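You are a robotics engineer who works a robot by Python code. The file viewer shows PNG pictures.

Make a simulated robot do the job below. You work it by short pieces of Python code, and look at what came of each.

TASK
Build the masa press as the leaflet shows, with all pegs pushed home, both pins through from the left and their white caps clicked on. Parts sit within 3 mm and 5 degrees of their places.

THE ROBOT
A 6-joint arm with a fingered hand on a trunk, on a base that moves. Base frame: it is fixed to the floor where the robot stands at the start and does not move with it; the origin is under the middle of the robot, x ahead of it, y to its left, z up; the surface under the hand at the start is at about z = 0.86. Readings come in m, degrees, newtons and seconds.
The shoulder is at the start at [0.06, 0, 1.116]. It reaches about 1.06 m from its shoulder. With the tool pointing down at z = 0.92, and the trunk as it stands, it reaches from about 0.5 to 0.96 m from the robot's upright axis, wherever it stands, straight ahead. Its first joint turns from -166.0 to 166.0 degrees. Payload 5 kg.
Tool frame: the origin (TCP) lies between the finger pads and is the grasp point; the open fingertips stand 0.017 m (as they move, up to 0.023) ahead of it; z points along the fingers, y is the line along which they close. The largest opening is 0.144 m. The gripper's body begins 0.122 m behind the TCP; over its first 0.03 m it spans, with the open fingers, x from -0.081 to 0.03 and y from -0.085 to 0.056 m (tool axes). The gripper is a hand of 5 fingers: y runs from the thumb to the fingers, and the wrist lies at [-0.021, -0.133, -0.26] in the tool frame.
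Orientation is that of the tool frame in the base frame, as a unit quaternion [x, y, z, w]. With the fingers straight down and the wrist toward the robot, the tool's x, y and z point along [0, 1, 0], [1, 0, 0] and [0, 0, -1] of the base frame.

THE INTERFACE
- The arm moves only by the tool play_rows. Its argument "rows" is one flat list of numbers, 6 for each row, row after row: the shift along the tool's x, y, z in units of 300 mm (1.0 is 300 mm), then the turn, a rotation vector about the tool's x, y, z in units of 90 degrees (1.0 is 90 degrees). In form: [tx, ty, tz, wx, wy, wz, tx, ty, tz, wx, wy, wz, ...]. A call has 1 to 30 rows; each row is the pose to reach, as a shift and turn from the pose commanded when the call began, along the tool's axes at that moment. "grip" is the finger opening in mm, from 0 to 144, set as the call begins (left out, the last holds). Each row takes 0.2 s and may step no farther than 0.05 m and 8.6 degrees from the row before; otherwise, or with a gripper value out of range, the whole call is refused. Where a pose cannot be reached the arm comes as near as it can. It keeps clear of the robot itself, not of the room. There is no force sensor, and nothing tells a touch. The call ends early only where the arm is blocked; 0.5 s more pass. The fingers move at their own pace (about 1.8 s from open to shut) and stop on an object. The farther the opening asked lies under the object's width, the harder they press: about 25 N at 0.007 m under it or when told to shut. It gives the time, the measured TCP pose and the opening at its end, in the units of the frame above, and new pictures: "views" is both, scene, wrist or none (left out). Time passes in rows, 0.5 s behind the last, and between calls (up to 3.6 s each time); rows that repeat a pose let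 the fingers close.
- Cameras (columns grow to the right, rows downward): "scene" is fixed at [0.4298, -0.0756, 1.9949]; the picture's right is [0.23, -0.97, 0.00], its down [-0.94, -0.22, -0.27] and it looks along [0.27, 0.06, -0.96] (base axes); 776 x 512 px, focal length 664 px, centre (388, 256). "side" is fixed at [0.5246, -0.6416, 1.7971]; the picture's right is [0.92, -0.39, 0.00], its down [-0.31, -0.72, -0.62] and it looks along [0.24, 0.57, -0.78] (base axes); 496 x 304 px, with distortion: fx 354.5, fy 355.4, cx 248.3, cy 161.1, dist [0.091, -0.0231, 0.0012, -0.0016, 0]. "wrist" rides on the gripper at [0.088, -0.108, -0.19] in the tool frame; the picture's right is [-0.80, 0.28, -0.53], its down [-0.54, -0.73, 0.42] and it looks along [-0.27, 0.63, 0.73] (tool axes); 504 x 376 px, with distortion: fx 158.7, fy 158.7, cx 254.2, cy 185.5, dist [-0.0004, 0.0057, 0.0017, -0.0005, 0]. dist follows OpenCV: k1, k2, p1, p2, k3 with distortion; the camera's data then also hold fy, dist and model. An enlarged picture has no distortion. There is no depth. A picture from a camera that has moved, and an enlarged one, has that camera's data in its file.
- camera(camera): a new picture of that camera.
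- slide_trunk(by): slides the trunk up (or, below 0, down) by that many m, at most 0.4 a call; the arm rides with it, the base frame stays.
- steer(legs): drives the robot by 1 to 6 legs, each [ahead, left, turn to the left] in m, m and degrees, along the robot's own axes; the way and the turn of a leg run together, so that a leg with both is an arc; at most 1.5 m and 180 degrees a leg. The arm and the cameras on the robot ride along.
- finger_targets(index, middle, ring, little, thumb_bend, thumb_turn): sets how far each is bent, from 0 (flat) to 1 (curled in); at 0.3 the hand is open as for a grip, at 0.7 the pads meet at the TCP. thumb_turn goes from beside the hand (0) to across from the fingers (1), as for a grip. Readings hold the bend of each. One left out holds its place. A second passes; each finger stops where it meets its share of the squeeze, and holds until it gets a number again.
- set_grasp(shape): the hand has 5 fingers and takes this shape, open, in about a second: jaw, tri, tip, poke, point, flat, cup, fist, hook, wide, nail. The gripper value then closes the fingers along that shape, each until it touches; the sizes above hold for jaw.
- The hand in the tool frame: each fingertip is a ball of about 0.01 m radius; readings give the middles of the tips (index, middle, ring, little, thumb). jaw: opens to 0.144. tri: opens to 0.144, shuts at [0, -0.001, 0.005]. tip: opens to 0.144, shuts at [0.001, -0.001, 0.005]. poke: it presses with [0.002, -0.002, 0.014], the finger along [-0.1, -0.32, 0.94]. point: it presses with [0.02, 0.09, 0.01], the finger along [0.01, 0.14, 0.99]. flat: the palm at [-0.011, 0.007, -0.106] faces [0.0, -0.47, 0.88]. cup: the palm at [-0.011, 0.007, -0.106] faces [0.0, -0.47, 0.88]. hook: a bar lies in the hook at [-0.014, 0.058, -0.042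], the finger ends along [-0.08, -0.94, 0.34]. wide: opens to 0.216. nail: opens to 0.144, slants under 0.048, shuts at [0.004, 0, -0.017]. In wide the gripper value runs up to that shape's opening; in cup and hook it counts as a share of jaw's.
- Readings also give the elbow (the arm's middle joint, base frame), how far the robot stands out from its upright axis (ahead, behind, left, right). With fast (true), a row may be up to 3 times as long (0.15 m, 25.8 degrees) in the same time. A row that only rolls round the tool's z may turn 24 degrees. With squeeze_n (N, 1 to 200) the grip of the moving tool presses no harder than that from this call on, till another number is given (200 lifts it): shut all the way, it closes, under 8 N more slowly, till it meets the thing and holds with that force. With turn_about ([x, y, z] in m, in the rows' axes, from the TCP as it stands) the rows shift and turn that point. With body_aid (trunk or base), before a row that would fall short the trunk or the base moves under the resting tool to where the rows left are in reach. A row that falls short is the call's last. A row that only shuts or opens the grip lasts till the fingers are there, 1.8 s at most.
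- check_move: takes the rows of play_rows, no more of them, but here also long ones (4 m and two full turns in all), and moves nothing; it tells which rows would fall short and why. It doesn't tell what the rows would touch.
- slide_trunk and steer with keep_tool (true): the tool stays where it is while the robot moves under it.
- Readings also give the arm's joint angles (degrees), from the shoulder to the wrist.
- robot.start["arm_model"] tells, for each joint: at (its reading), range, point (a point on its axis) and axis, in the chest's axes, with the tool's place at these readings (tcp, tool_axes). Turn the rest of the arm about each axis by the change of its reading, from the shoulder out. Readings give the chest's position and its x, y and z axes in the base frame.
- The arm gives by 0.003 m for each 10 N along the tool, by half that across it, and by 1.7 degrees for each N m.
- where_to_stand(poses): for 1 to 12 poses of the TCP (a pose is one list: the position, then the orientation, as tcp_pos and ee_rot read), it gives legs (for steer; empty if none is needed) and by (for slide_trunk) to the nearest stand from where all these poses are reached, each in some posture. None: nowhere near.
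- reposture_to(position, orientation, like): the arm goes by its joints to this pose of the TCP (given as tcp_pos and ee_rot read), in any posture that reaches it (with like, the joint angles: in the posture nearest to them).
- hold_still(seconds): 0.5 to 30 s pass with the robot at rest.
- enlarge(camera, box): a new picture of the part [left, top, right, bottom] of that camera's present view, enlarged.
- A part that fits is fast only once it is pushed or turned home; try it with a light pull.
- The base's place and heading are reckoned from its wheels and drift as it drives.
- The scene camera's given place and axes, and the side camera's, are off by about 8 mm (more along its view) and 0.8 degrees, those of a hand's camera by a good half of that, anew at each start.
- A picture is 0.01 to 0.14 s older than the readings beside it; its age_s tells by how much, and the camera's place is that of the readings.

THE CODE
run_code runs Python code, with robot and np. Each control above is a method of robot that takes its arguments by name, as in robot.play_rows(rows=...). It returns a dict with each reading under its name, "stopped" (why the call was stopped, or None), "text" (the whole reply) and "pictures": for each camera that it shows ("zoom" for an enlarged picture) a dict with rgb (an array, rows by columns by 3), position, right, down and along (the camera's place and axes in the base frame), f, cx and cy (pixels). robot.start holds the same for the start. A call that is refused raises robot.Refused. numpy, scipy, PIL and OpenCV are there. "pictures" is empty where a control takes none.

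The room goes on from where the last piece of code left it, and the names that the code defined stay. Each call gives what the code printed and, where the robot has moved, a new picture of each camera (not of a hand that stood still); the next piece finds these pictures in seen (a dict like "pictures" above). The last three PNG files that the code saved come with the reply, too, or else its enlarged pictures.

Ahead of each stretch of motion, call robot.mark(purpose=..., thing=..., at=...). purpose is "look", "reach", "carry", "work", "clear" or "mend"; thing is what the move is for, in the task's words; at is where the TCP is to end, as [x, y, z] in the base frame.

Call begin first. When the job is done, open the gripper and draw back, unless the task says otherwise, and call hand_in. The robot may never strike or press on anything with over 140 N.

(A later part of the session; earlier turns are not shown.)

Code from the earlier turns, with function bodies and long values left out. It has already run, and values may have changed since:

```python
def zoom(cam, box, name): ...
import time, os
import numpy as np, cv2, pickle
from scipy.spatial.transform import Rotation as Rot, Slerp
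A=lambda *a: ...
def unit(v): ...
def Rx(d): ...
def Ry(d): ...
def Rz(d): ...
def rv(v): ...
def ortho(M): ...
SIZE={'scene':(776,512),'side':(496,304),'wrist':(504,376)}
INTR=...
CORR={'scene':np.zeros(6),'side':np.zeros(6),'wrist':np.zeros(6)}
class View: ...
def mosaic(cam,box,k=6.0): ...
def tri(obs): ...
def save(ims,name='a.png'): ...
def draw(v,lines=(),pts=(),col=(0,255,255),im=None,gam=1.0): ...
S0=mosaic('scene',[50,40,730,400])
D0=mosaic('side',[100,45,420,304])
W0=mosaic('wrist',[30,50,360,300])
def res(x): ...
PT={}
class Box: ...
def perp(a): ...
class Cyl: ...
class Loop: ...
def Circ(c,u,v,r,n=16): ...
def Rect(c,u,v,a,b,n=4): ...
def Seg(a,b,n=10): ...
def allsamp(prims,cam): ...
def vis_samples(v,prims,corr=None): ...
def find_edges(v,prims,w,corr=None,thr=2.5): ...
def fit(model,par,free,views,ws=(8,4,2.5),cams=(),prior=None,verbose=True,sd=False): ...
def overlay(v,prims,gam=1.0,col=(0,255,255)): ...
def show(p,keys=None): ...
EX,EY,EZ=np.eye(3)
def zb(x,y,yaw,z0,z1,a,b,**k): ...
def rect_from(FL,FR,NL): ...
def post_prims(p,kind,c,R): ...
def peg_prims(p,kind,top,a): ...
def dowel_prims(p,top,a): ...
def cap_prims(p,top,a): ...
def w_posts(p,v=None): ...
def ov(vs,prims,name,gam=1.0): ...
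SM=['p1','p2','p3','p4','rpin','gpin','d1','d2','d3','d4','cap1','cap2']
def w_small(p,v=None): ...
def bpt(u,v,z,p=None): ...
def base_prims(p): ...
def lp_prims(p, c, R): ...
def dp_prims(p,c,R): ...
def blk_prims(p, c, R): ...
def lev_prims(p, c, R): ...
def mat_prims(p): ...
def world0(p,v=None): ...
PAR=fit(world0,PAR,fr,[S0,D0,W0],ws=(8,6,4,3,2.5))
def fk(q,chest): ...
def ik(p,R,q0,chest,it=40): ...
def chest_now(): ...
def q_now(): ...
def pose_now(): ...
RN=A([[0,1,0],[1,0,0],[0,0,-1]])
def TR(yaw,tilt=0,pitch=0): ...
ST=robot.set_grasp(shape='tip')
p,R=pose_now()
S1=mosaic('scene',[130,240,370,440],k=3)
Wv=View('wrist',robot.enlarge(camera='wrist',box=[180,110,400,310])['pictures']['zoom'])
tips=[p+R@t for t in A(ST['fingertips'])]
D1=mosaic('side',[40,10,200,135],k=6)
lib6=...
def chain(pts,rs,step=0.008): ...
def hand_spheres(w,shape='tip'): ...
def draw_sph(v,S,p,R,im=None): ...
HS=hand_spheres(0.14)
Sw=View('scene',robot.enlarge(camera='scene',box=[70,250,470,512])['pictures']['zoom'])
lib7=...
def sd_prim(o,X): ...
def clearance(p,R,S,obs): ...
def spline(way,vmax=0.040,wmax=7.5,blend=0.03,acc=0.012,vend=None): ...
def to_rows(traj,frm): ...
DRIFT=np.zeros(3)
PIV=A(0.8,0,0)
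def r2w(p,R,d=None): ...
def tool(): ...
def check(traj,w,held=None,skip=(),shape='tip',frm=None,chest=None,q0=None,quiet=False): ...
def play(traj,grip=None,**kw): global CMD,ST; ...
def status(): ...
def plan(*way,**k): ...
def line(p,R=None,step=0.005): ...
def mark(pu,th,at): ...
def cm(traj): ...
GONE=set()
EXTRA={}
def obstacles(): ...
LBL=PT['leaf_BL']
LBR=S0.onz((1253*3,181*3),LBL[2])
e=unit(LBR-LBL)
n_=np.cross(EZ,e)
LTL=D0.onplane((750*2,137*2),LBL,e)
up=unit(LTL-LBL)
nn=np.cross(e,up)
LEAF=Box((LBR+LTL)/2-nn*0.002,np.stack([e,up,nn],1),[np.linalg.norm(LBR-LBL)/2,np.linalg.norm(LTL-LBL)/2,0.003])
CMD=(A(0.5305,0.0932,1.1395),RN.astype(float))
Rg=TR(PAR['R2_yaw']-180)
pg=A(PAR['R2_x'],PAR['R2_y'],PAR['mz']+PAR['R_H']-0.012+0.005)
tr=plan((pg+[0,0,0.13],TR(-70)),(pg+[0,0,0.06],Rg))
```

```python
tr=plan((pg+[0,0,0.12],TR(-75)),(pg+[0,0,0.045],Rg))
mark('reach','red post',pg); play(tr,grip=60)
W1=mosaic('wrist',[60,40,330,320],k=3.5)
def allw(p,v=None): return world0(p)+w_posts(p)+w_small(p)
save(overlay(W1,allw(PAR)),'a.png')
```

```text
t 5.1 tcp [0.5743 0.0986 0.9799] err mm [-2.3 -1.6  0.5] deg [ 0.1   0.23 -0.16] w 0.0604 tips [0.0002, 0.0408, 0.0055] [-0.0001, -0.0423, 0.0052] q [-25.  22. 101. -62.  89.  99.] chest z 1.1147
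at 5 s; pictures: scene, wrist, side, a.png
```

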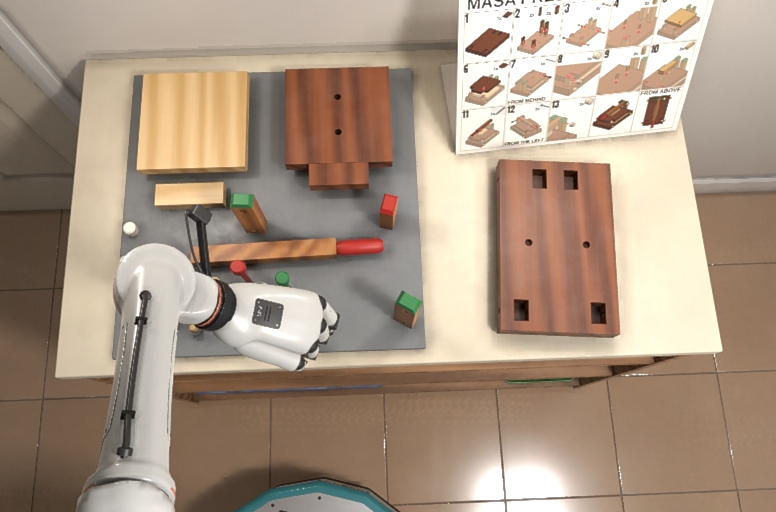

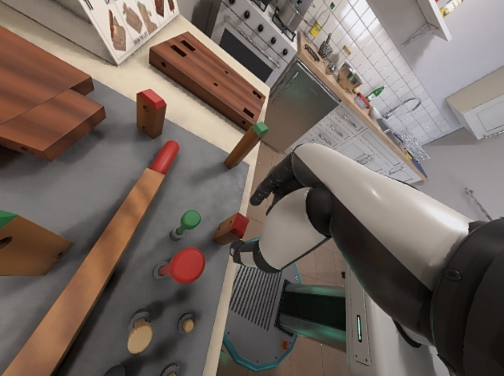

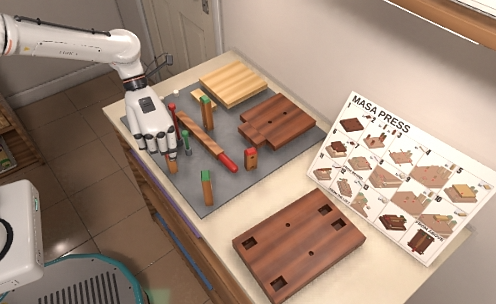

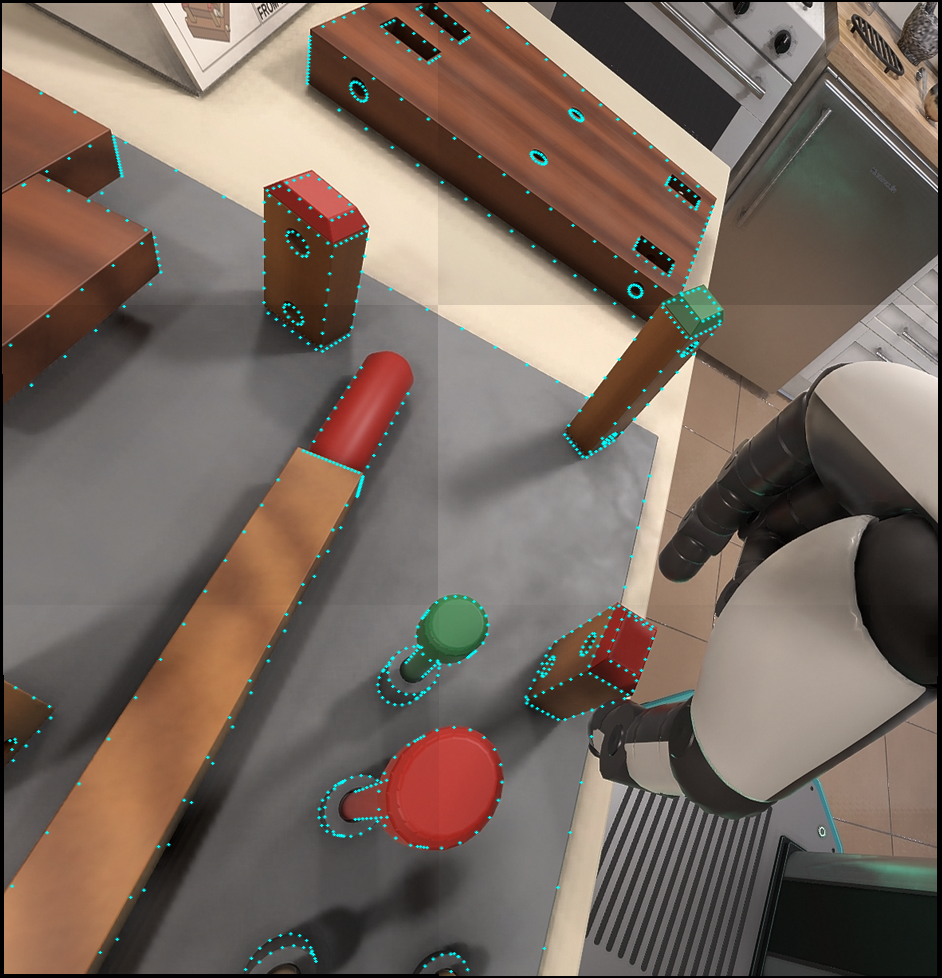

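```python
lib8=r'''
def _pose(s,corr=None):
    c=CORR[s.cam] if corr is None else corr
    p,R=s.p0+s.R0@c[3:], s.R0@rv(c[:3]); a=getattr(s,'adj',None)
    if a is not None and s.cam=='wrist':
        M=rv(a[:3]); t=s.tool[0]; p=M@(p-t)+t+a[3:]; R=M@R
    return p,R
View.pose=_pose
def vtool(v):
    a=getattr(v,'adj',np.zeros(6)); return v.tool[0]+a[3:], rv(a[:3])@v.tool[1]
_crop=View.crop if not hasattr(View,'_crop0') else View._crop0
View._crop0=_crop
def _crop2(s,box,k=1.0):
    v=_crop(s,box,k)
    for a in ('adj','name'):
        if hasattr(s,a): setattr(v,a,getattr(s,a))
    if hasattr(s,'masks'): v.masks=[(A(m)-A(box[:2]))*k for m in s.masks]
    return v
View.crop=_crop2
def add_masks(v,shape=None,w=None,grow=0.0015):
    w=ST['width'] if w is None else w; shape=shape or ST['shape']; p,R=v.tool[:2]
    S=hand_spheres(w,shape)
    if v.cam=='wrist': S=S[S[:,2]>-0.07]
    else:
        ch=r2w(*chest_now()); pts=fk(q_now(),ch)[2]
        S=np.vstack([S,chain([(pts[4]-p)@R,(pts[2]-p)@R,(pts[1]-p)@R],[0.06,0.06,0.07],0.03)])
    X=S[:,:3]@R.T+p; c,Rc=v.pose(); z=(X-c)@Rc[:,2]; m=np.zeros(v.rgb.shape[:2],np.uint8)
    for u,r,zz in zip(v.proj(X),(S[:,3]+grow)*v.f/z,z):
        if zz>0.05: cv2.circle(m,(int(u[0]),int(u[1])),int(r),255,-1)
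    cs,_=cv2.findContours(m,cv2.RETR_EXTERNAL,cv2.CHAIN_APPROX_SIMPLE); v.masks=[cv2.approxPolyDP(c,1.0,True)[:,0].astype(float) for c in cs if len(c)>3]
    if v.cam=='wrist': v.masks.append(PALM*v.f+A(v.cx,v.cy))
NV=[0]
def view(cam,box,k=6.0):
    v=mosaic(cam,box,k); t=r2w(*v.tool[:2]); v.tool=(t[0],t[1],v.tool[2]); v.cmd=CMD; v.q=q_now(); v.chest=r2w(*chest_now())
    if cam=='wrist': v.p0,v.R0=r2w(v.p0,v.R0); v.adj=np.zeros(6)
    NV[0]+=1; v.name='v%d'%NV[0]; add_masks(v); return v
def pixel(cam,X):
    pic=robot.start['pictures'][cam]; fx,fy,cx,cy,dist=INTR[cam]
    if cam=='wrist': p,R=tool(); pc=p+R@WC_P; Rc=R@WC_R
    else: v=View(cam,pic); pc,Rc=v.pose()
    Y=(A(X).reshape(-1,3)-pc)@Rc
    return cv2.projectPoints(Y,np.zeros(3),np.zeros(3),A([[fx,0,cx],[0,fy,cy],[0,0,1]]),dist)[0][:,0]
def look(cam,X,m=0.03,k=6.0):
    X=A(X).reshape(-1,3); Y=np.vstack([X+m*d for d in (EX,-EX,EY,-EY,EZ,-EZ)]); u=pixel(cam,Y); W,H=SIZE[cam]
    return view(cam,[max(0,u[:,0].min()),max(0,u[:,1].min()),min(W,u[:,0].max()),min(H,u[:,1].max())],k)
ADJ=['rx','ry','rz','tx','ty','tz']
def with_adj(model):
    def m(p,v):
        if v.cam=='wrist' and v.name+'rx' in p: v.adj=A([p[v.name+k] for k in ADJ])
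        return model(p,v)
    return m
def adj_pars(vs,sr=0.15,st=0.0008):
    par={};pri={}
    for v in vs:
        for i,k in enumerate(ADJ): par[v.name+k]=v.adj[i]; pri[v.name+k]=(0,np.radians(sr) if i<3 else st)
    return par,pri
def padj(v): print(v.name,'adj deg',np.round(np.degrees(v.adj[:3]),2),'mm',np.round(v.adj[3:]*1000,1),'| tool-cmd mm',np.round((vtool(v)[0]-v.cmd[0])*1000,1),'deg',np.round(np.degrees(Rot.from_matrix(vtool(v)[1]@v.cmd[1].T).as_rotvec()),2))
'''
PALM=(A([(795,390),(830,350),(938,345),(1700,300),(1700,1500),(1100,900),(938,715),(770,815),(735,825),(690,760),(690,690),(715,600),(790,540)])-A(W1.cx,W1.cy))/W1.f
open('lib8.py','w').write(lib8); exec(lib8)
p,R=W1.tool[:2]; WC_P=(W1.p0-p)@R; WC_R=R.T@W1.R0; print(WC_P,(W0.p0-W0.tool[0])@W0.tool[1])
W0.name='w0'; W0.adj=np.zeros(6); W0.cmd=(A(0.5305,0.0932,1.1395),RN.astype(float))
W1.name='w1'; W1.adj=np.zeros(6); W1.cmd=CMD; add_masks(W1)
S0.name='s0'; D0.name='d0'
print(fk(q_now(),chest_now())[0],ST['robot x, y, heading'],ST['chest position'],ST['chest axes'])
POSEKEYS=[k for k in PAR if k.endswith(('_x','_y','_yaw'))]
ZKEYS=['tz','mz','b_top','lp_z1','dp_z1','k_z1','l_z1','pg_z','rp_z','gp_z','dw_z','cp_z']
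SIZEKEYS=['b_L','b_W','lp_L','lp_W','dp_L','dp_W','k_L','k_W','l_L','l_W','m_L','m_W','g_u','g_v','r_u','r_v','m_a','m_b','d_v','b_H','sh_d','G_H','R_H','po_a','po_b','tg_L','tg_W','dp_h1','dp_h2','lp_H','dp_H','k_H','l_H']
par,pri=adj_pars([W0,W1]); PAR.update(par)
old=dict(PAR); t=time.time()
PAR=fit(with_adj(allw),PAR,POSEKEYS+ZKEYS+SIZEKEYS+list(par),[S0,D0,W0,W1],ws=(6,3,2.5),cams=('scene','side','wrist'),prior=pri)
print(time.time()-t); show(PAR,ZKEYS+SIZEKEYS+['b_x','b_y','b_yaw','R2_x','R2_y','R2_yaw'])
for c in CORR: print(c,np.degrees(CORR[c][:3]),CORR[c][3:]*1000)
padj(W0);padj(W1)
```

```text
[ 0.0889 -0.1094 -0.1881] [ 0.0882 -0.1082 -0.188 ]
[0.5743 0.097  0.9786] [-0.0067, -0.0027, 0.2] [0.0007, -0.0003, 1.1147] [[1.0, 0.0, -0.001], [0.0, 1.0, -0.0009], [0.001, 0.0009, 1.0]]
fit [('scene', 1755, 0.25), ('side', 1733, 0.21), ('wrist', 1556, 0.22), ('wrist', 816, 0.23)]
57.68960094451904
{'tz': 0.8511, 'mz': 0.8615, 'b_top': 0.8909, 'lp_z1': 0.9051, 'dp_z1': 0.909, 'k_z1': 0.885, 'l_z1': 0.8889, 'pg_z': 0.9533, 'rp_z': 1.0431, 'gp_z': 0.9681, 'dw_z': 0.8869, 'cp_z': 0.8804, 'b_L': 0.3116, 'b_W': 0.2011, 'lp_L': 0.1908, 'lp_W': 0.1908, 'dp_L': 0.1909, 'dp_W': 0.191, 'k_L': 0.0398, 'k_W': 0.1204, 'l_L': 0.0297, 'l_W': 0.2511, 'm_L': 0.5388, 'm_W': 0.5321, 'g_u': 0.1207, 'g_v': 0.0282, 'r_u': -0.1209, 'r_v': 0.0655, 'm_a': 0.0375, 'm_b': 0.0254, 'd_v': 0.0504, 'b_H': 0.0383, 'sh_d': 0.0151, 'G_H': 0.1323, 'R_H': 0.0803, 'po_a': 0.0357, 'po_b': 0.0238, 'tg_L': 0.0414, 'tg_W': 0.1044, 'dp_h1': 0.0352, 'dp_h2': -0.0353, 'lp_H': 0.0215, 'dp_H': 0.0256, 'k_H': 0.0235, 'l_H': 0.0277, 'b_x': 0.8293, 'b_y': -0.2928, 'b_yaw': 10.8158, 'R2_x': 0.5768, 'R2_y': 0.1002, 'R2_yaw': 94.9219}
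scene [ 0.1026  0.6528 -0.0211] [-6.8513 -0.6118 -0.6572]
side [-0.104   0.2292  0.2026] [0.6425 5.3557 0.3135]
wrist [-0.0522 -0.0037 -0.3153] [ 1.4886 -0.0027 -0.4031]
w0 adj deg [-0.04 -0.04  0.03] mm [ 0.1 -0.1  1. ] | tool-cmd mm [0.4 0.1 1. ] deg [-0.04 -0.04  0.03]
w1 adj deg [0.09 0.02 0.03] mm [-0.   0.  -0.9] | tool-cmd mm [-2.3 -1.5 -0.3] deg [ 0.19  0.25 -0.13]
at 5 s; pictures: none, as the robot has not moved
```

```python
NOM=dict(b_L=0.310,b_W=0.200,lp_L=0.19,lp_W=0.19,dp_L=0.19,dp_W=0.19,g_u=0.12,r_u=-0.12,g_v=0.028,r_v=0.065,d_v=0.05,dp_h1=0.035,dp_h2=-0.035,l_W=0.25,k_W=0.12)
pri2=dict(pri); pri2.update({k:(v,0.00003) for k,v in NOM.items()})
PAR=fit(with_adj(allw),PAR,POSEKEYS+ZKEYS+SIZEKEYS+list(par),[S0,D0,W0,W1],ws=(3,2.5),cams=('scene','side','wrist'),prior=pri2)
show(PAR,ZKEYS+SIZEKEYS+['b_x','b_y','b_yaw','R2_x','R2_y','R2_yaw'])
for c in CORR: print(c,np.degrees(CORR[c][:3]),CORR[c][3:]*1000)
padj(W0);padj(W1)
def tipsph(v,r=0.01): return np.c_[v.tool[2],np.full(5,r)]
Wz=look('wrist',tool()[0],0.05); Wz.adj=W1.adj
p,R=vtool(W1); Dz=look('side',p,0.06)
ims=[]
for v,i in ((Wz,0),(Wz,4),(Dz,0)):
    c=v.around(p+R@v.tool[2][i],0.025,330); ims.append(draw_sph(c,tipsph(v),p,R,draw(c,gam=0.55)))
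save(ims,'a.png')
ims=[]; p0,R0=vtool(W0)
for v,i in ((W0,0),(W0,4),(D1,0),(D1,4)):
    c=v.around(p0+R0@v.tool[2][i],0.025,330); ims.append(draw_sph(c,tipsph(v),p0,R0,draw(c,gam=0.55)))
save(ims,'b.png')
```

```text
fit [('scene', 1746, 0.27), ('side', 1723, 0.22), ('wrist', 1549, 0.23), ('wrist', 816, 0.25)]
{'tz': 0.8535, 'mz': 0.8637, 'b_top': 0.8932, 'lp_z1': 0.9072, 'dp_z1': 0.9111, 'k_z1': 0.8871, 'l_z1': 0.891, 'pg_z': 0.955, 'rp_z': 1.0444, 'gp_z': 0.9698, 'dw_z': 0.8888, 'cp_z': 0.8825, 'b_L': 0.31, 'b_W': 0.2, 'lp_L': 0.19, 'lp_W': 0.19, 'dp_L': 0.19, 'dp_W': 0.19, 'k_L': 0.0397, 'k_W': 0.12, 'l_L': 0.0295, 'l_W': 0.25, 'm_L': 0.5355, 'm_W': 0.5298, 'g_u': 0.12, 'g_v': 0.028, 'r_u': -0.12, 'r_v': 0.065, 'm_a': 0.0373, 'm_b': 0.0253, 'd_v': 0.05, 'b_H': 0.0382, 'sh_d': 0.0151, 'G_H': 0.1318, 'R_H': 0.08, 'po_a': 0.0355, 'po_b': 0.0237, 'tg_L': 0.0411, 'tg_W': 0.1039, 'dp_h1': 0.035, 'dp_h2': -0.035, 'lp_H': 0.0214, 'dp_H': 0.0255, 'k_H': 0.0233, 'l_H': 0.0275, 'b_x': 0.8279, 'b_y': -0.291, 'b_yaw': 10.8363, 'R2_x': 0.5767, 'R2_y': 0.1001, 'R2_yaw': 94.9549}
scene [ 0.0909  0.618  -0.0274] [-6.7158 -0.7168  2.4198]
side [-0.0857  0.2223  0.1898] [-0.4705  4.4989  4.3498]
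wrist [-0.0485  0.0037 -0.3213] [ 2.278  -0.3425 -0.3565]
w0 adj deg [-0.02 -0.03  0.04] mm [ 0.1 -0.1  0.6] | tool-cmd mm [0.4 0.1 0.6] deg [-0.02 -0.03  0.04]
w1 adj deg [0.08 0.03 0.03] mm [-0.  -0.  -0.5] | tool-cmd mm [-2.4 -1.6  0. ] deg [ 0.18  0.26 -0.14]
at 5 s; pictures: a.png, b.png
```

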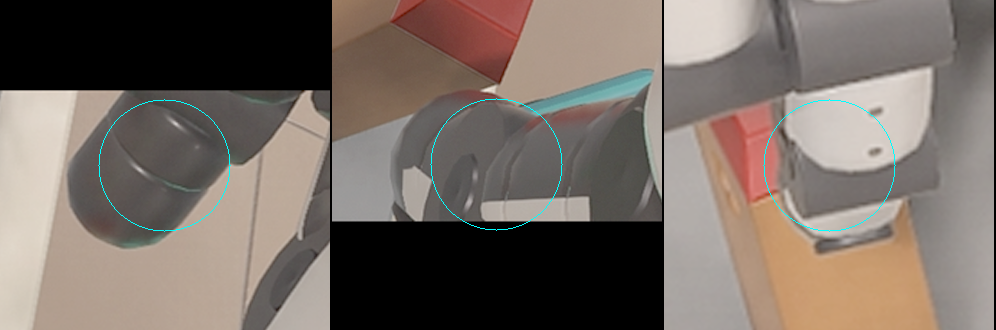

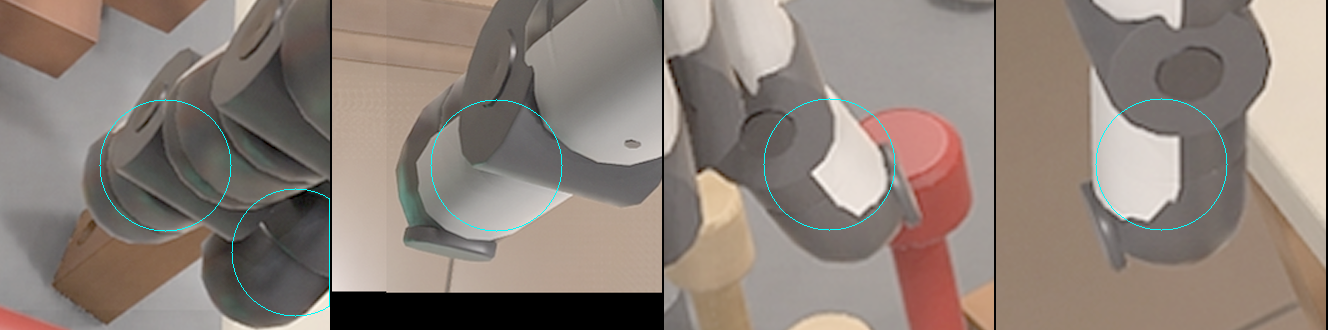

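```python
def shift_world(d):
    d=A(d)
    for k in ZKEYS: PAR[k]+=d[2]
    for k in POSEKEYS:
        if k.endswith('_x'): PAR[k]+=d[0]
        if k.endswith('_y'): PAR[k]+=d[1]
    for v in (S0,D0,W0): CORR[v.cam]=CORR[v.cam]+np.r_[0,0,0,v.R0.T@d]
    LEAF.c=LEAF.c+d
shift_world([0,0,0.0065])
CMD=vtool(W1)
Rg=TR(PAR['R2_yaw']-180); pg=A(PAR['R2_x'],PAR['R2_y'],PAR['mz']+PAR['R_H']-0.012+0.005)+Rg[:,1]*0.0005
tr=plan((pg,Rg),vmax=0.02); check(tr,0.06)
mark('reach','red post',pg); play(tr)
play([CMD],grip=26)
W2=view('wrist',[120,100,290,320],k=3.5)
Wz=look('wrist',tool()[0]-[0,0,0.02],0.04)
save([overlay(W2,allw(PAR)),overlay(Wz,allw(PAR),0.7)],'a.png')
```

```text
rows 3 | hand [('R2', 12, 1), ('rpin', 33, 2)] | held [] | ik bad [] | q end [-26.  25. 102. -61.  85. 103.] max dq [0. 1. 0. 0. 2. 2.] min|q5| 85.0
t 6.1 tcp [0.5786 0.1011 0.9421] err mm [ 1.9  1.5 -1.1] deg [-0.44 -0.36  0.09] w 0.0604 tips [0.0002, 0.0408, 0.0055] [-0.0001, -0.0423, 0.0052] q [-26.  25. 102. -62.  85. 104.] chest z 1.1147
t 7.4 tcp [0.5787 0.1012 0.9424] err mm [ 2.   1.6 -0.8] deg [-0.22 -0.24 -0.03] w 0.0355 tips [0.001, 0.0257, 0.0054] [-0.0001, -0.0264, 0.0043] q [-26.  25. 102. -62.  85. 104.] chest z 1.1146
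at 7 s; pictures: scene, wrist, side, a.png
```

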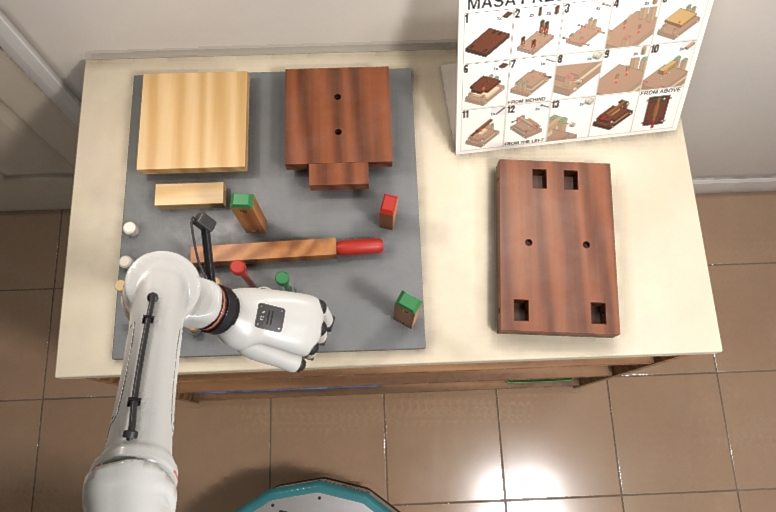

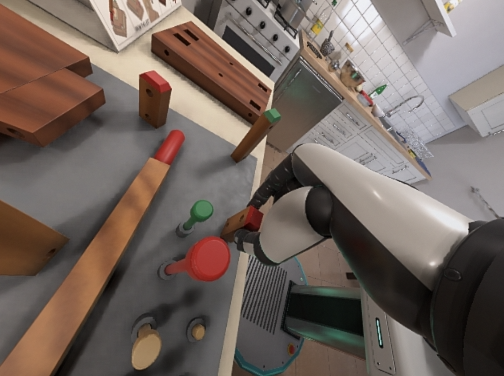

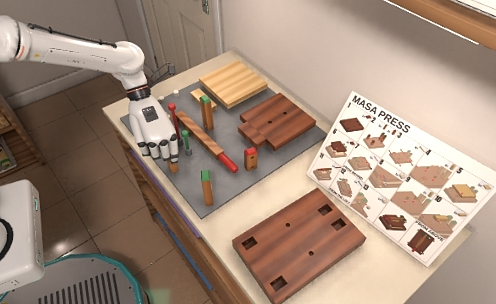

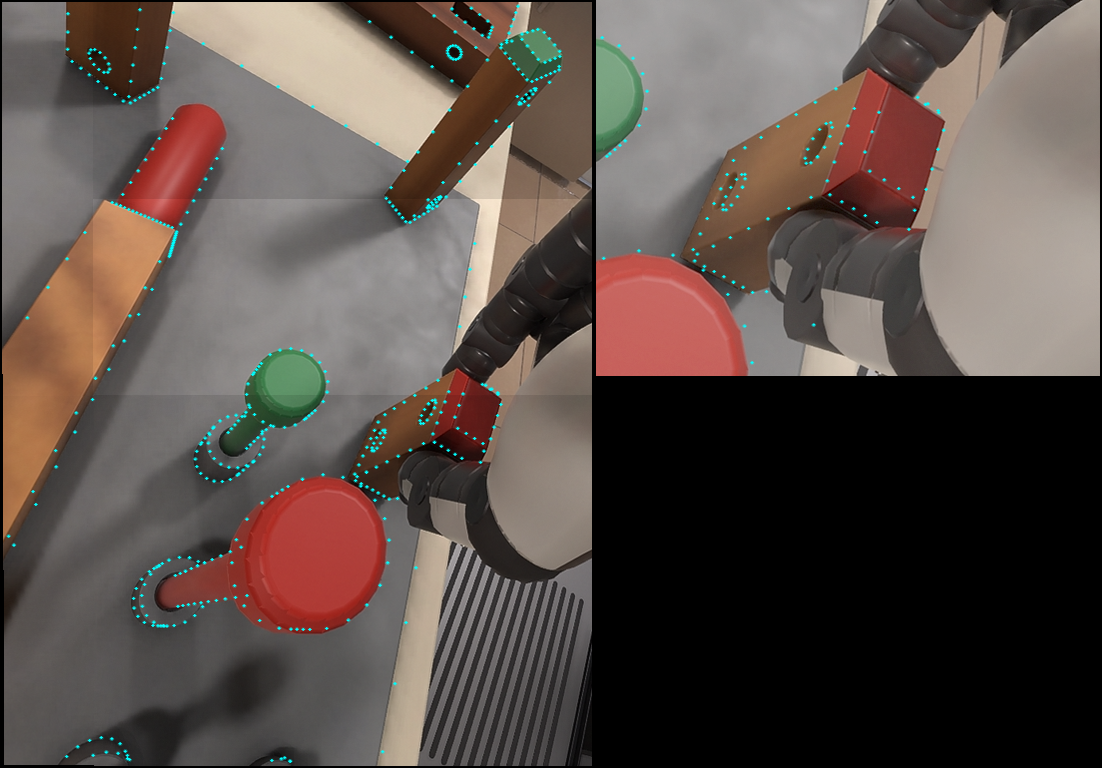

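```python
a=vtool(W1); b=W1.cmd
CMD=(b[0]+b[1]@(a[1].T@(CMD[0]-a[0])), b[1]@a[1].T@CMD[1]); status(); W2.cmd=CMD; Wz.cmd=CMD
lib9=r'''
def flat(o): return sum(o.values(),[])
def static(p,names=None):
    global PAR
    keep=PAR; PAR=p
    try: o=obstacles()
    finally: PAR=keep
    o['base']=base_prims(p)
    return flat({k:v for k,v in o.items() if k not in('table','wall','leaflet') and (names is None or k in names)})
O6=['o_rx','o_ry','o_rz','o_x','o_y','o_z']
def measure(views,fn=None,pose=None,base=False,ws=(10,6,4,2.5),names=None,sym=False,so=(4,0.005),sa=(0.3,0.002),extra=(),piv=None):
    """fits the wrist views' own pose, a part fn(p,c,R) near pose, and the base board if asked"""
    wv=[v for v in views if v.cam=='wrist']; par=dict(PAR); pri={}; free=list(extra); key=wv[0].name if wv else None
    if wv:
        a,pri=adj_pars(wv[:1],*sa); par.update(a); free+=list(a)
    if base:
        free+=['b_x','b_y','b_yaw']; pri.update(b_x=(PAR['b_x'],0.002),b_y=(PAR['b_y'],0.002),b_yaw=(PAR['b_yaw'],0.5))
    def op(p):
        M=rv(A([p[k] for k in O6[:3]])); q=pose[0] if piv is None else piv
        return M@(pose[0]-q)+q+A([p[k] for k in O6[3:]]), M@pose[1]
    if fn:
        for i,k in enumerate(O6): par[k]=0.; pri[k]=(0,np.radians(so[0]) if i<3 else so[1])
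        free+=O6
    cache={}
    def model(p,v):
        if v.cam=='wrist': v.adj=A([p[key+k] for k in ADJ])
        kk=tuple(p[k] for k in ['b_x','b_y','b_yaw']+list(extra))
        if kk not in cache: cache[kk]=static(p,names)
        return cache[kk]+(fn(p,*op(p)) if fn else [])
    p,sd=fit(model,par,free,views,ws=ws,prior=pri,sd=True)
    for v in wv: v.adj=A([p[key+k] for k in ADJ])
    if wv: padj(wv[0])
    if base:
        print('base moved mm/deg',np.round([(p['b_x']-PAR['b_x'])*1000,(p['b_y']-PAR['b_y'])*1000,p['b_yaw']-PAR['b_yaw']],2)); PAR.update({k:p[k] for k in('b_x','b_y','b_yaw')})
    if extra: show(p,extra); PAR.update({k:p[k] for k in extra})
    if fn:
        print('part d: deg',np.round(np.degrees([p[k] for k in O6[:3]]),2),'mm',np.round(A([p[k] for k in O6[3:]])*1000,1),'sd',np.round(np.degrees([sd[k] for k in O6[:3]]),2),np.round(A([sd[k] for k in O6[3:]])*1000,2))
        return op(p)
def rel(T,O): return (O[0]-T[0])@T[1], T[1].T@O[1]
def app(T,H): return T[0]+T[1]@H[0], T[1]@H[1]
def tool_for(O,H): R=O[1]@H[1].T; return O[0]-R@H[0], R
def RB(): return Rz(PAR['b_yaw'])
def bpt(u,v,z): return A(PAR['b_x'],PAR['b_y'],PAR['b_top'])+RB()@A(u,v,z)
def inb(X): return (A(X)-bpt(0,0,0))@RB()
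def ang(R): return np.round(np.degrees(Rot.from_matrix(R).as_rotvec()),2)
def held_sph(prims,step=0.006):
    o=[]
    for q in prims:
        if isinstance(q,Cyl): o+=chain([q.p+q.a*min(q.r,q.L/2),q.p+q.a*(q.L-min(q.r,q.L/2))],[q.r,q.r],step)
        elif isinstance(q,Box):
            g=np.stack(np.meshgrid(*[np.linspace(-h,h,max(2,int(2*h/0.012)+1)) for h in q.h]),-1).reshape(-1,3)
            g=g[(np.abs(np.abs(g)-q.h)<1e-9).any(1)]; o+=list(np.c_[g@q.R.T+q.c,np.zeros(len(g))])
    return A(o)
'''
open('lib9.py','w').write(lib9); exec(lib9)
GONE.add('R2'); fnR=lambda p,c,R:post_prims(p,'R',c,R); fnG=lambda p,c,R:post_prims(p,'G',c,R)
t=time.time()
O=measure([W2,Wz],fnR,(A(PAR['R2_x'],PAR['R2_y'],PAR['mz']),Rz(PAR['R2_yaw']-180))); print(time.time()-t)
H=rel(vtool(W2),O); print(H[0],ang(RN.T@H[1]))
tgt=tool_for((bpt(-0.12,-0.065,0.010),RB()),H); print(tgt[0])
tr=plan((CMD[0]+[0,0,0.04],CMD[1]),(CMD[0]+[0,-0.03,0.18],TR(-70)),([0.66,-0.2,1.12],TR(-15)),(tgt[0]+[0,0,0.06],tgt[1]),tgt,vmax=0.045)
check(tr,0.036,held_sph(fnR(PAR,*H)));
```

```text
t 7.4 tcp [0.5787 0.1012 0.9424] err mm [-0.5  0.1 -0.8] deg [-0.04  0.02 -0.16] w 0.0355 tips [0.001, 0.0257, 0.0054] [-0.0001, -0.0264, 0.0043] q [-26.  25. 102. -62.  85. 104.] chest z 1.1146
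fit [('wrist', 508, 0.27), ('wrist', 95, 0.42)]
v3 adj deg [-0.01  0.08  0.02] mm [-0.5 -0.7 -0.2] | tool-cmd mm [-1.  -0.6 -1. ] deg [-0.05  0.1  -0.14]
part d: deg [ 0.14 -1.81  0.45] mm [2.5 0.9 0.2] sd [0.12 0.1  0.22] [0.15 0.26 0.59]
4.189053058624268
[ 0.0008 -0.0007  0.0718] [1.68 0.22 0.45]
[ 0.7224 -0.3761  0.9815]
rows 21 | hand [('rpin', 30, 0)] | held [('mat', 5, 0), ('base', 10, 20), ('table', 15, 0), ('G2', 40, 9)] | ik bad [] | q end [ 38.  44.  66.  21.  57. -83.] max dq [ 6.  7.  9. 13. 10. 21.] min|q5| 42.0
at 7 s; pictures: none, as the robot has not moved
```

```python
mark('carry','red post',tgt[0]); play(tr)
O=app(tool(),H)
Wa=look('wrist',[O[0],tool()[0],bpt(0,0.05,0),bpt(-0.155,0.1,0)],0.02,k=4); Wz=look('wrist',[O[0],O[0]+[0,0,0.08]],0.02)
Sz=look('scene',[O[0],O[0]+[0,0,0.04]],0.04); Dz=look('side',[O[0],O[0]+[0,0,0.04]],0.04)
O=measure([Wa,Wz,Sz,Dz],fnR,O,piv=tool()[0]); print(inb(O[0]),ang(RB().T@O[1]))
pr=static(PAR)+fnR(PAR,*O)
save([overlay(Wz,pr,0.7),overlay(Dz,pr,0.7)],'a.png')
```

```text
t 12.8 tcp [ 0.7224 -0.3773  0.9822] err mm [ 0.  -1.2  0.7] deg [-0.06  0.13 -0.16] w 0.035 tips [0.001, 0.0257, 0.0054] [0.0013, -0.0247, 0.0027] q [ 38.  44.  65.  20.  57. -82.] chest z 1.1161
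fit [('wrist', 166, 0.31), ('wrist', 94, 0.54), ('scene', 107, 0.48), ('side', 44, 0.19)]
v5 adj deg [-0.08  0.14  0.1 ] mm [ 0.2 -0.4 -0.2] | tool-cmd mm [ 0.2 -1.6  0.5] deg [-0.14  0.27 -0.06]
part d: deg [-0.39  0.56  0.21] mm [ 0.2 -0.9  0.6] sd [0.08 0.1  0.19] [0.16 0.15 0.43]
[-0.1212 -0.0675  0.0113] [-0.32  0.76  0.05]
at 13 s; pictures: scene, wrist, side, a.png
```

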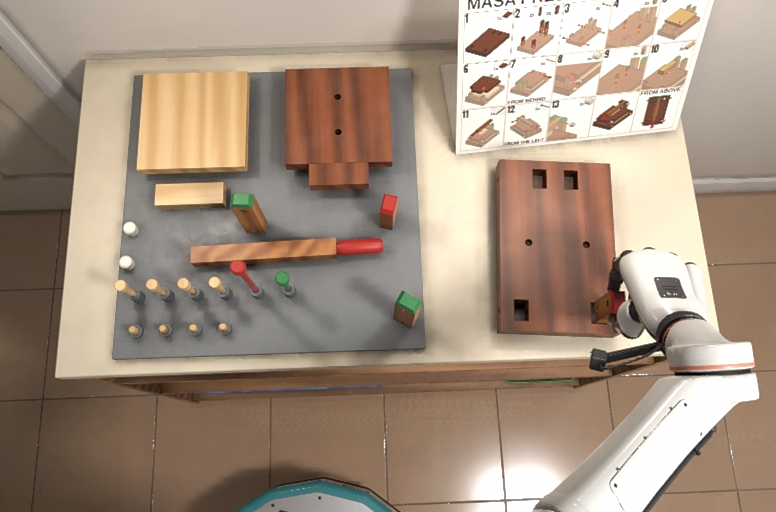

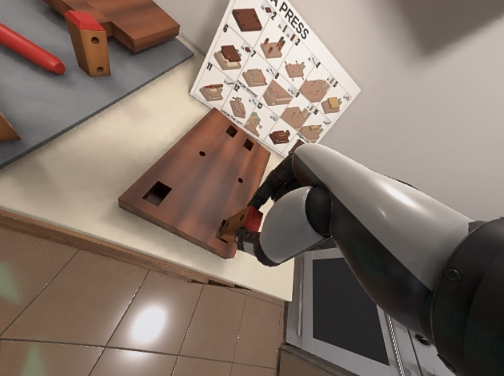

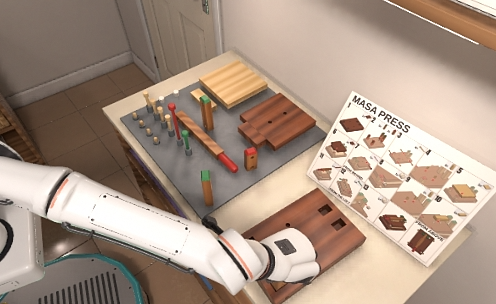

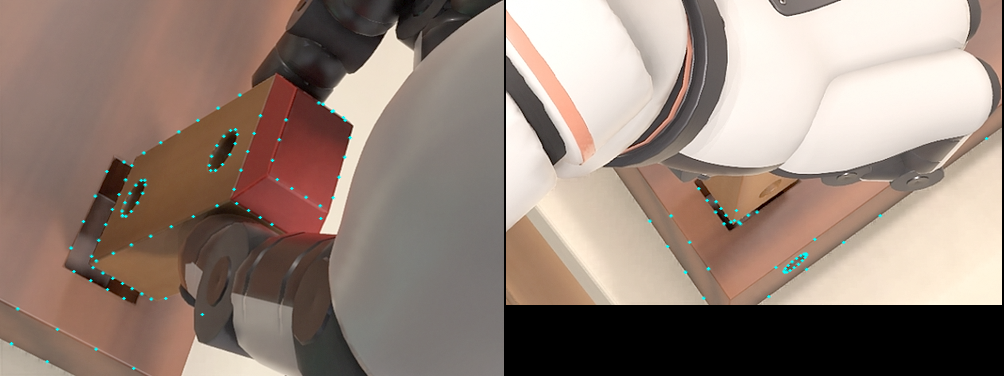

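```python
WC_P=(W0.p0-W0.tool[0])@W0.tool[1]; WC_R=W0.tool[1].T@W0.R0
def camtool(v): R=v.R0@WC_R.T; return v.p0-R@WC_P,R
for v in (W1,W2,Wa): print(np.round((camtool(v)[0]-v.tool[0])*1000,1),ang(camtool(v)[1]@v.tool[1].T))
print(robot.enlarge(camera='wrist',box=[200,180,290,250]).keys())
def corr_to(O,Ot):
    """tool command that takes the part from O (measured) to Ot"""
    M=Ot[1]@O[1].T; return M@(CMD[0]-O[0])+Ot[0], M@CMD[1]
T=corr_to(O,(bpt(-0.12,-0.065,0.003),RB())); play(line(*T))
def post_meas(fn,O):
    global Wz,Sz,Dz
    Wa=look('wrist',[O[0],tool()[0],O[0]+RB()@A(0.05,0.1,0),O[0]+RB()@A(-0.05,0.1,0)],0.02,k=4); Wz=look('wrist',[O[0],tool()[0]],0.02)
    Sz=look('scene',[O[0],O[0]+[0,0,0.04]],0.04); Dz=look('side',[O[0],O[0]+[0,0,0.04]],0.04)
    O=measure([Wa,Wz,Sz,Dz],fn,O,piv=tool()[0],ws=(8,5,3,2.5)); print('in board',inb(O[0]),ang(RB().T@O[1]))
    pr=static(PAR)+fn(PAR,*O); save([overlay(Wz,pr,0.7),overlay(Sz.around(O[0]+[0,0,.02],0.05,376),pr,0.7)],'a.png'); return O
O=post_meas(fnR,(bpt(-0.12,-0.065,0.003),RB()))
```

```text
[1.  0.6 0.3] [-0.13 -0.04  0.13]
[-0.4  0.8  1.4] [-0.18 -0.12  0.1 ]
[-0.5 -1.5  1.5] [ 0.13 -0.1   0.02]
dict_keys(['stopped', 'text', '5.39 times; it has an f, cx and cy of its own', 'pictures'])
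t 13.6 tcp [ 0.7244 -0.3738  0.9735] err mm [2.2 0.1 0.2] deg [-0.13  0.2  -0.1 ] w 0.035 tips [0.001, 0.0257, 0.0054] [0.0013, -0.0247, 0.0027] q [ 38.  44.  67.  22.  55. -84.] chest z 1.1162
fit [('wrist', 101, 0.53), ('wrist', 48, 0.62), ('scene', 101, 0.38), ('side', 41, 0.15)]
v9 adj deg [-0.98 -0.03 -0.37] mm [-1.6  0.4  0.9] | tool-cmd mm [0.6 0.5 1.2] deg [-1.12  0.17 -0.47]
part d: deg [-0.02 -0.01 -0.1 ] mm [ 0.2 -0.1  0.1] sd [0.09 0.11 0.25] [0.16 0.13 0.41]
in board [-0.1198 -0.0652  0.0031] [-0.02 -0.01 -0.1 ]
at 14 s; pictures: scene, wrist, side, a.png
```

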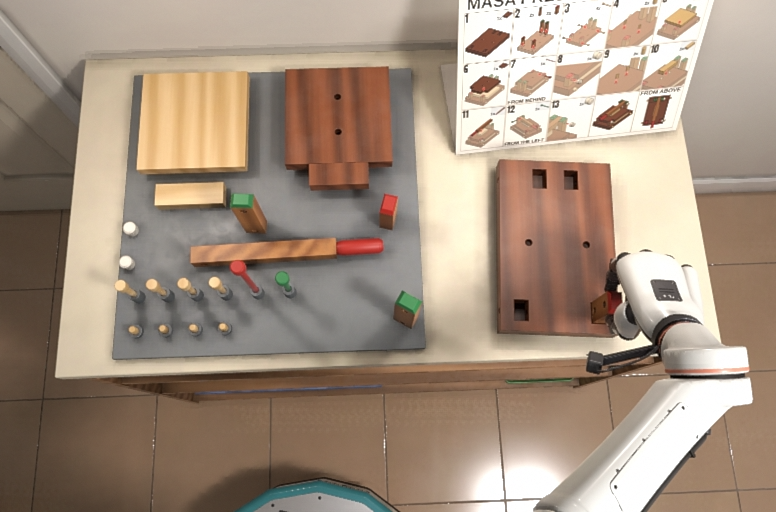

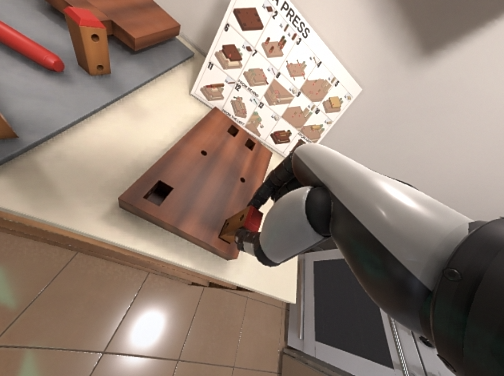

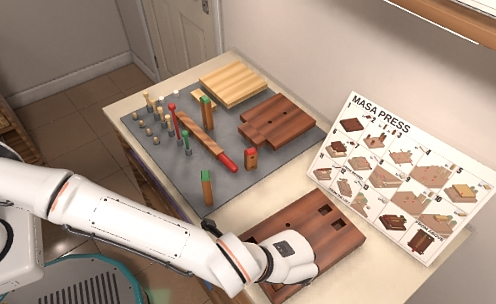

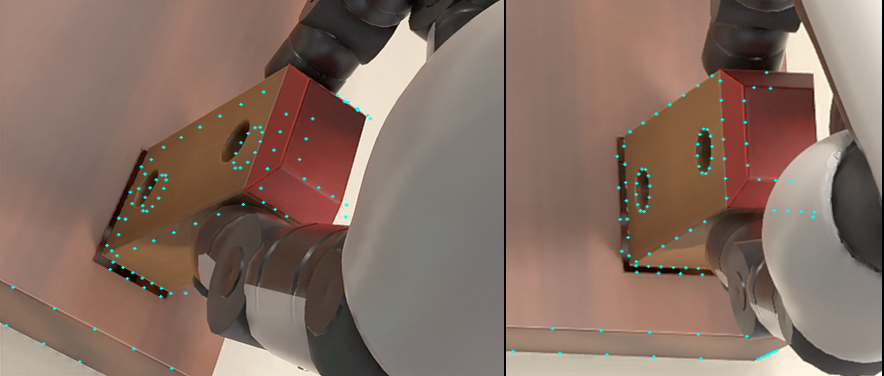

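```python
lib10=r'''
BIAS=(np.zeros(3),np.eye(3))
def est(): return CMD[0]+BIAS[0], BIAS[1]@CMD[1]
def tool_guess():
    e=est(); t=tool()
    return e if np.linalg.norm(e[0]-t[0])<0.004 else t
def view(cam,box,k=6.0):
    v=mosaic(cam,box,k); t=tool_guess(); v.read=tool(); v.tool=(t[0],t[1],v.tool[2]); v.cmd=CMD; v.q=q_now(); v.chest=r2w(*chest_now())
    if cam=='wrist': v.pread=r2w(v.p0,v.R0); v.p0,v.R0=t[0]+t[1]@WC_P,t[1]@WC_R; v.adj=np.zeros(6)
    NV[0]+=1; v.name='v%d'%NV[0]; add_masks(v); return v
def gradimg(v,s=1.2):
    if getattr(v,'gs',None)!=s:
        g=cv2.GaussianBlur(v.rgb.astype(np.float32),(0,0),s); v.gx=cv2.Sobel(g,cv2.CV_32F,1,0)/8; v.gy=cv2.Sobel(g,cv2.CV_32F,0,1)/8; v.gs=s
def score_shifts(v,prims,D,occ=()):
    P,T,V,u=vis_samples(v,prims); cam=v.pose()[0]
    for o in occ: V&=~o.hit(P,cam)
    P,T,u=P[V],T[V],u[V]
    if len(P)==0: return np.zeros(len(D))
    gradimg(v); t=v.proj(P+T*1e-4)-u; t/=np.linalg.norm(t,axis=1)[:,None]+1e-12
    U=v.proj(P[None]+D[:,None]); H,W=v.rgb.shape[:2]; i=np.clip(U[...,1].astype(int),0,H-1); j=np.clip(U[...,0].astype(int),0,W-1)
    g=np.linalg.norm(-v.gx[i,j]*t[None,:,1,None]+v.gy[i,j]*t[None,:,0,None],axis=2)
    return np.tanh(g/6).sum(1)
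def grid3(r,st):
    a=np.arange(-r,r+1e-9,st); return np.stack(np.meshgrid(a,a,a),-1).reshape(-1,3)
def coarse(views,prims,r=0.003,st=0.0005,occ=()):
    D=grid3(r,st); s=sum(score_shifts(v,prims,D,occ) for v in views); s=s*(1-0.06*(D**2).sum(1)/r**2); return D[s.argmax()]
def locate(wv,r=0.003,names=None,occ=(),ws=(5,3,2.5),sa=(0.3,0.002)):
    """the wrist camera's true pose from the standing things"""
    global BIAS
    pr=static(PAR,names); d=coarse(wv,pr,r,r/6,occ)
    for v in wv: v.adj=v.adj-np.r_[0,0,0,d]
    measure(wv,(lambda p,c,R:[]) if False else None,names=names,ws=ws,sa=sa)
    t=vtool(wv[0]); BIAS=(t[0]-CMD[0],t[1]@CMD[1].T); return t
def find_part(views,fn,O,r=0.003,ws=(6,4,2.5),**k):
    d=coarse(views,fn(PAR,*O),r,r/6,static(PAR,k.get('names'))); 
    if np.linalg.norm(d)>0.0015: print('coarse',np.round(d*1000,1))
    return measure(views,fn,(O[0]+d,O[1]),ws=ws,**k)
def wide(k=3.0,box=(60,30,290,270)): return view('wrist',list(box),k)
'''
open('lib10.py','w').write(lib10); exec(lib10)
WC_P=A(0.0882,-0.1082,-0.188)
def post_meas(fn,O,H=None):
    global Wa,Wz,Sz,Dz
    Wa=wide(); Wz=look('wrist',[O[0],tool()[0]],0.02); Sz=look('scene',[O[0],O[0]+[0,0,0.04]],0.04); Dz=look('side',[O[0],O[0]+[0,0,0.04]],0.04)
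    t=locate([Wa,Wz])
    if H is not None: O=app(t,H)
    O=find_part([Wa,Wz,Sz,Dz],fn,O,piv=t[0]); print('in board',inb(O[0]),ang(RB().T@O[1]))
    pr=static(PAR)+fn(PAR,*O); save([overlay(Wz,pr,0.7),overlay(Sz.around(O[0]+[0,0,.02],0.05,376),pr,0.7)],'a.png'); return O
t0=time.time(); O=post_meas(fnR,(bpt(-0.12,-0.065,0.003),RB())); print(time.time()-t0)
save(overlay(Wa,static(PAR)),'b.png')
```

```text
fit [('wrist', 338, 0.28), ('wrist', 15, 0.25)]
v13 adj deg [-0.06  0.09 -0.01] mm [ 0.  -3.4  1.1] | tool-cmd mm [ 0.  -3.4  1.1] deg [-0.06  0.09 -0.01]
fit [('wrist', 416, 0.25), ('wrist', 91, 0.46), ('scene', 99, 0.44), ('side', 36, 0.15)]
v13 adj deg [-0.06  0.09 -0.02] mm [-0.  -3.4  1.1] | tool-cmd mm [-0.  -3.4  1.1] deg [-0.06  0.09 -0.02]
part d: deg [-0.03  0.02  0.07] mm [ 0.6 -0.4 -1.7] sd [0.06 0.09 0.19] [0.17 0.13 0.41]
in board [-0.1195 -0.0655  0.0018] [-0.02  0.03  0.07]
10.356974840164185
at 14 s; pictures: a.png, b.png
```

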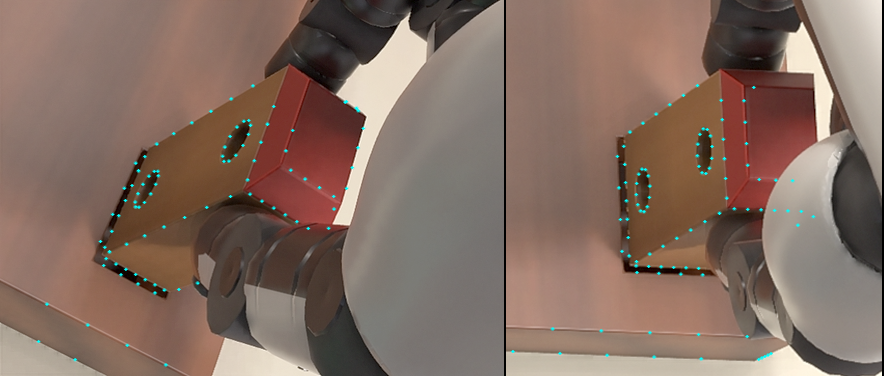

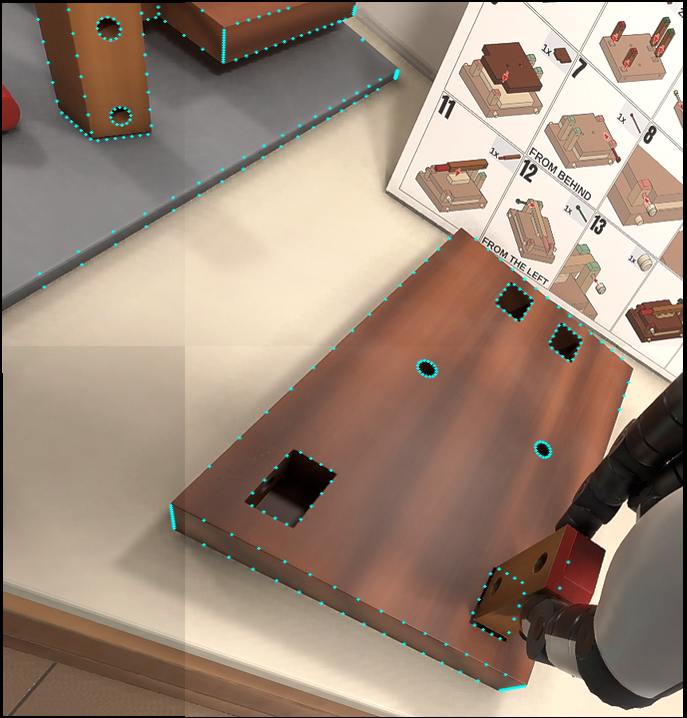

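```python
CAL=[W0,W1,W2,Wa]
H=rel(vtool(Wa),O); print(H[0])
T=corr_to(O,(bpt(-0.12,-0.065,0.001),RB())); T2=corr_to(O,(bpt(-0.12,-0.065,-0.032),RB()))
mark('work','red post',T2[0]); tr=[T]+spline([T,T2],vmax=0.008,acc=0.004); play(tr)
O=post_meas(fnR,(bpt(-0.12,-0.065,-0.03),RB()))
```

```text
[ 0.0012 -0.0006  0.0728]
t 15.4 tcp [ 0.7215 -0.3751  0.9427] err mm [-0.1 -1.5  3.2] deg [-0.33  0.21 -0.03] w 0.0343 tips [0.001, 0.0257, 0.0054] [0.0013, -0.0247, 0.0027] q [ 38.  46.  69.  26.  52. -86.] chest z 1.1162
fit [('wrist', 275, 0.29), ('wrist', 17, 0.21)]
v17 adj deg [-0.19 -0.08  0.12] mm [-0.   0.4  2.6] | tool-cmd mm [ 0.  -3.   3.6] deg [-0.25  0.02  0.11]
fit [('wrist', 318, 0.29), ('wrist', 59, 0.24), ('scene', 60, 0.43), ('side', 30, 0.26)]
v17 adj deg [-0.19 -0.12  0.1 ] mm [-0.   0.5  2.4] | tool-cmd mm [-0.  -2.9  3.5] deg [-0.26 -0.02  0.09]
part d: deg [-0.24  0.93 -0.05] mm [-0.5  0.4  0.5] sd [0.22 0.3  0.29] [0.2  0.13 0.43]
in board [-0.1211 -0.0647 -0.0295] [-0.06  0.96 -0.05]
at 15 s; pictures: scene, wrist, side, a.png
```

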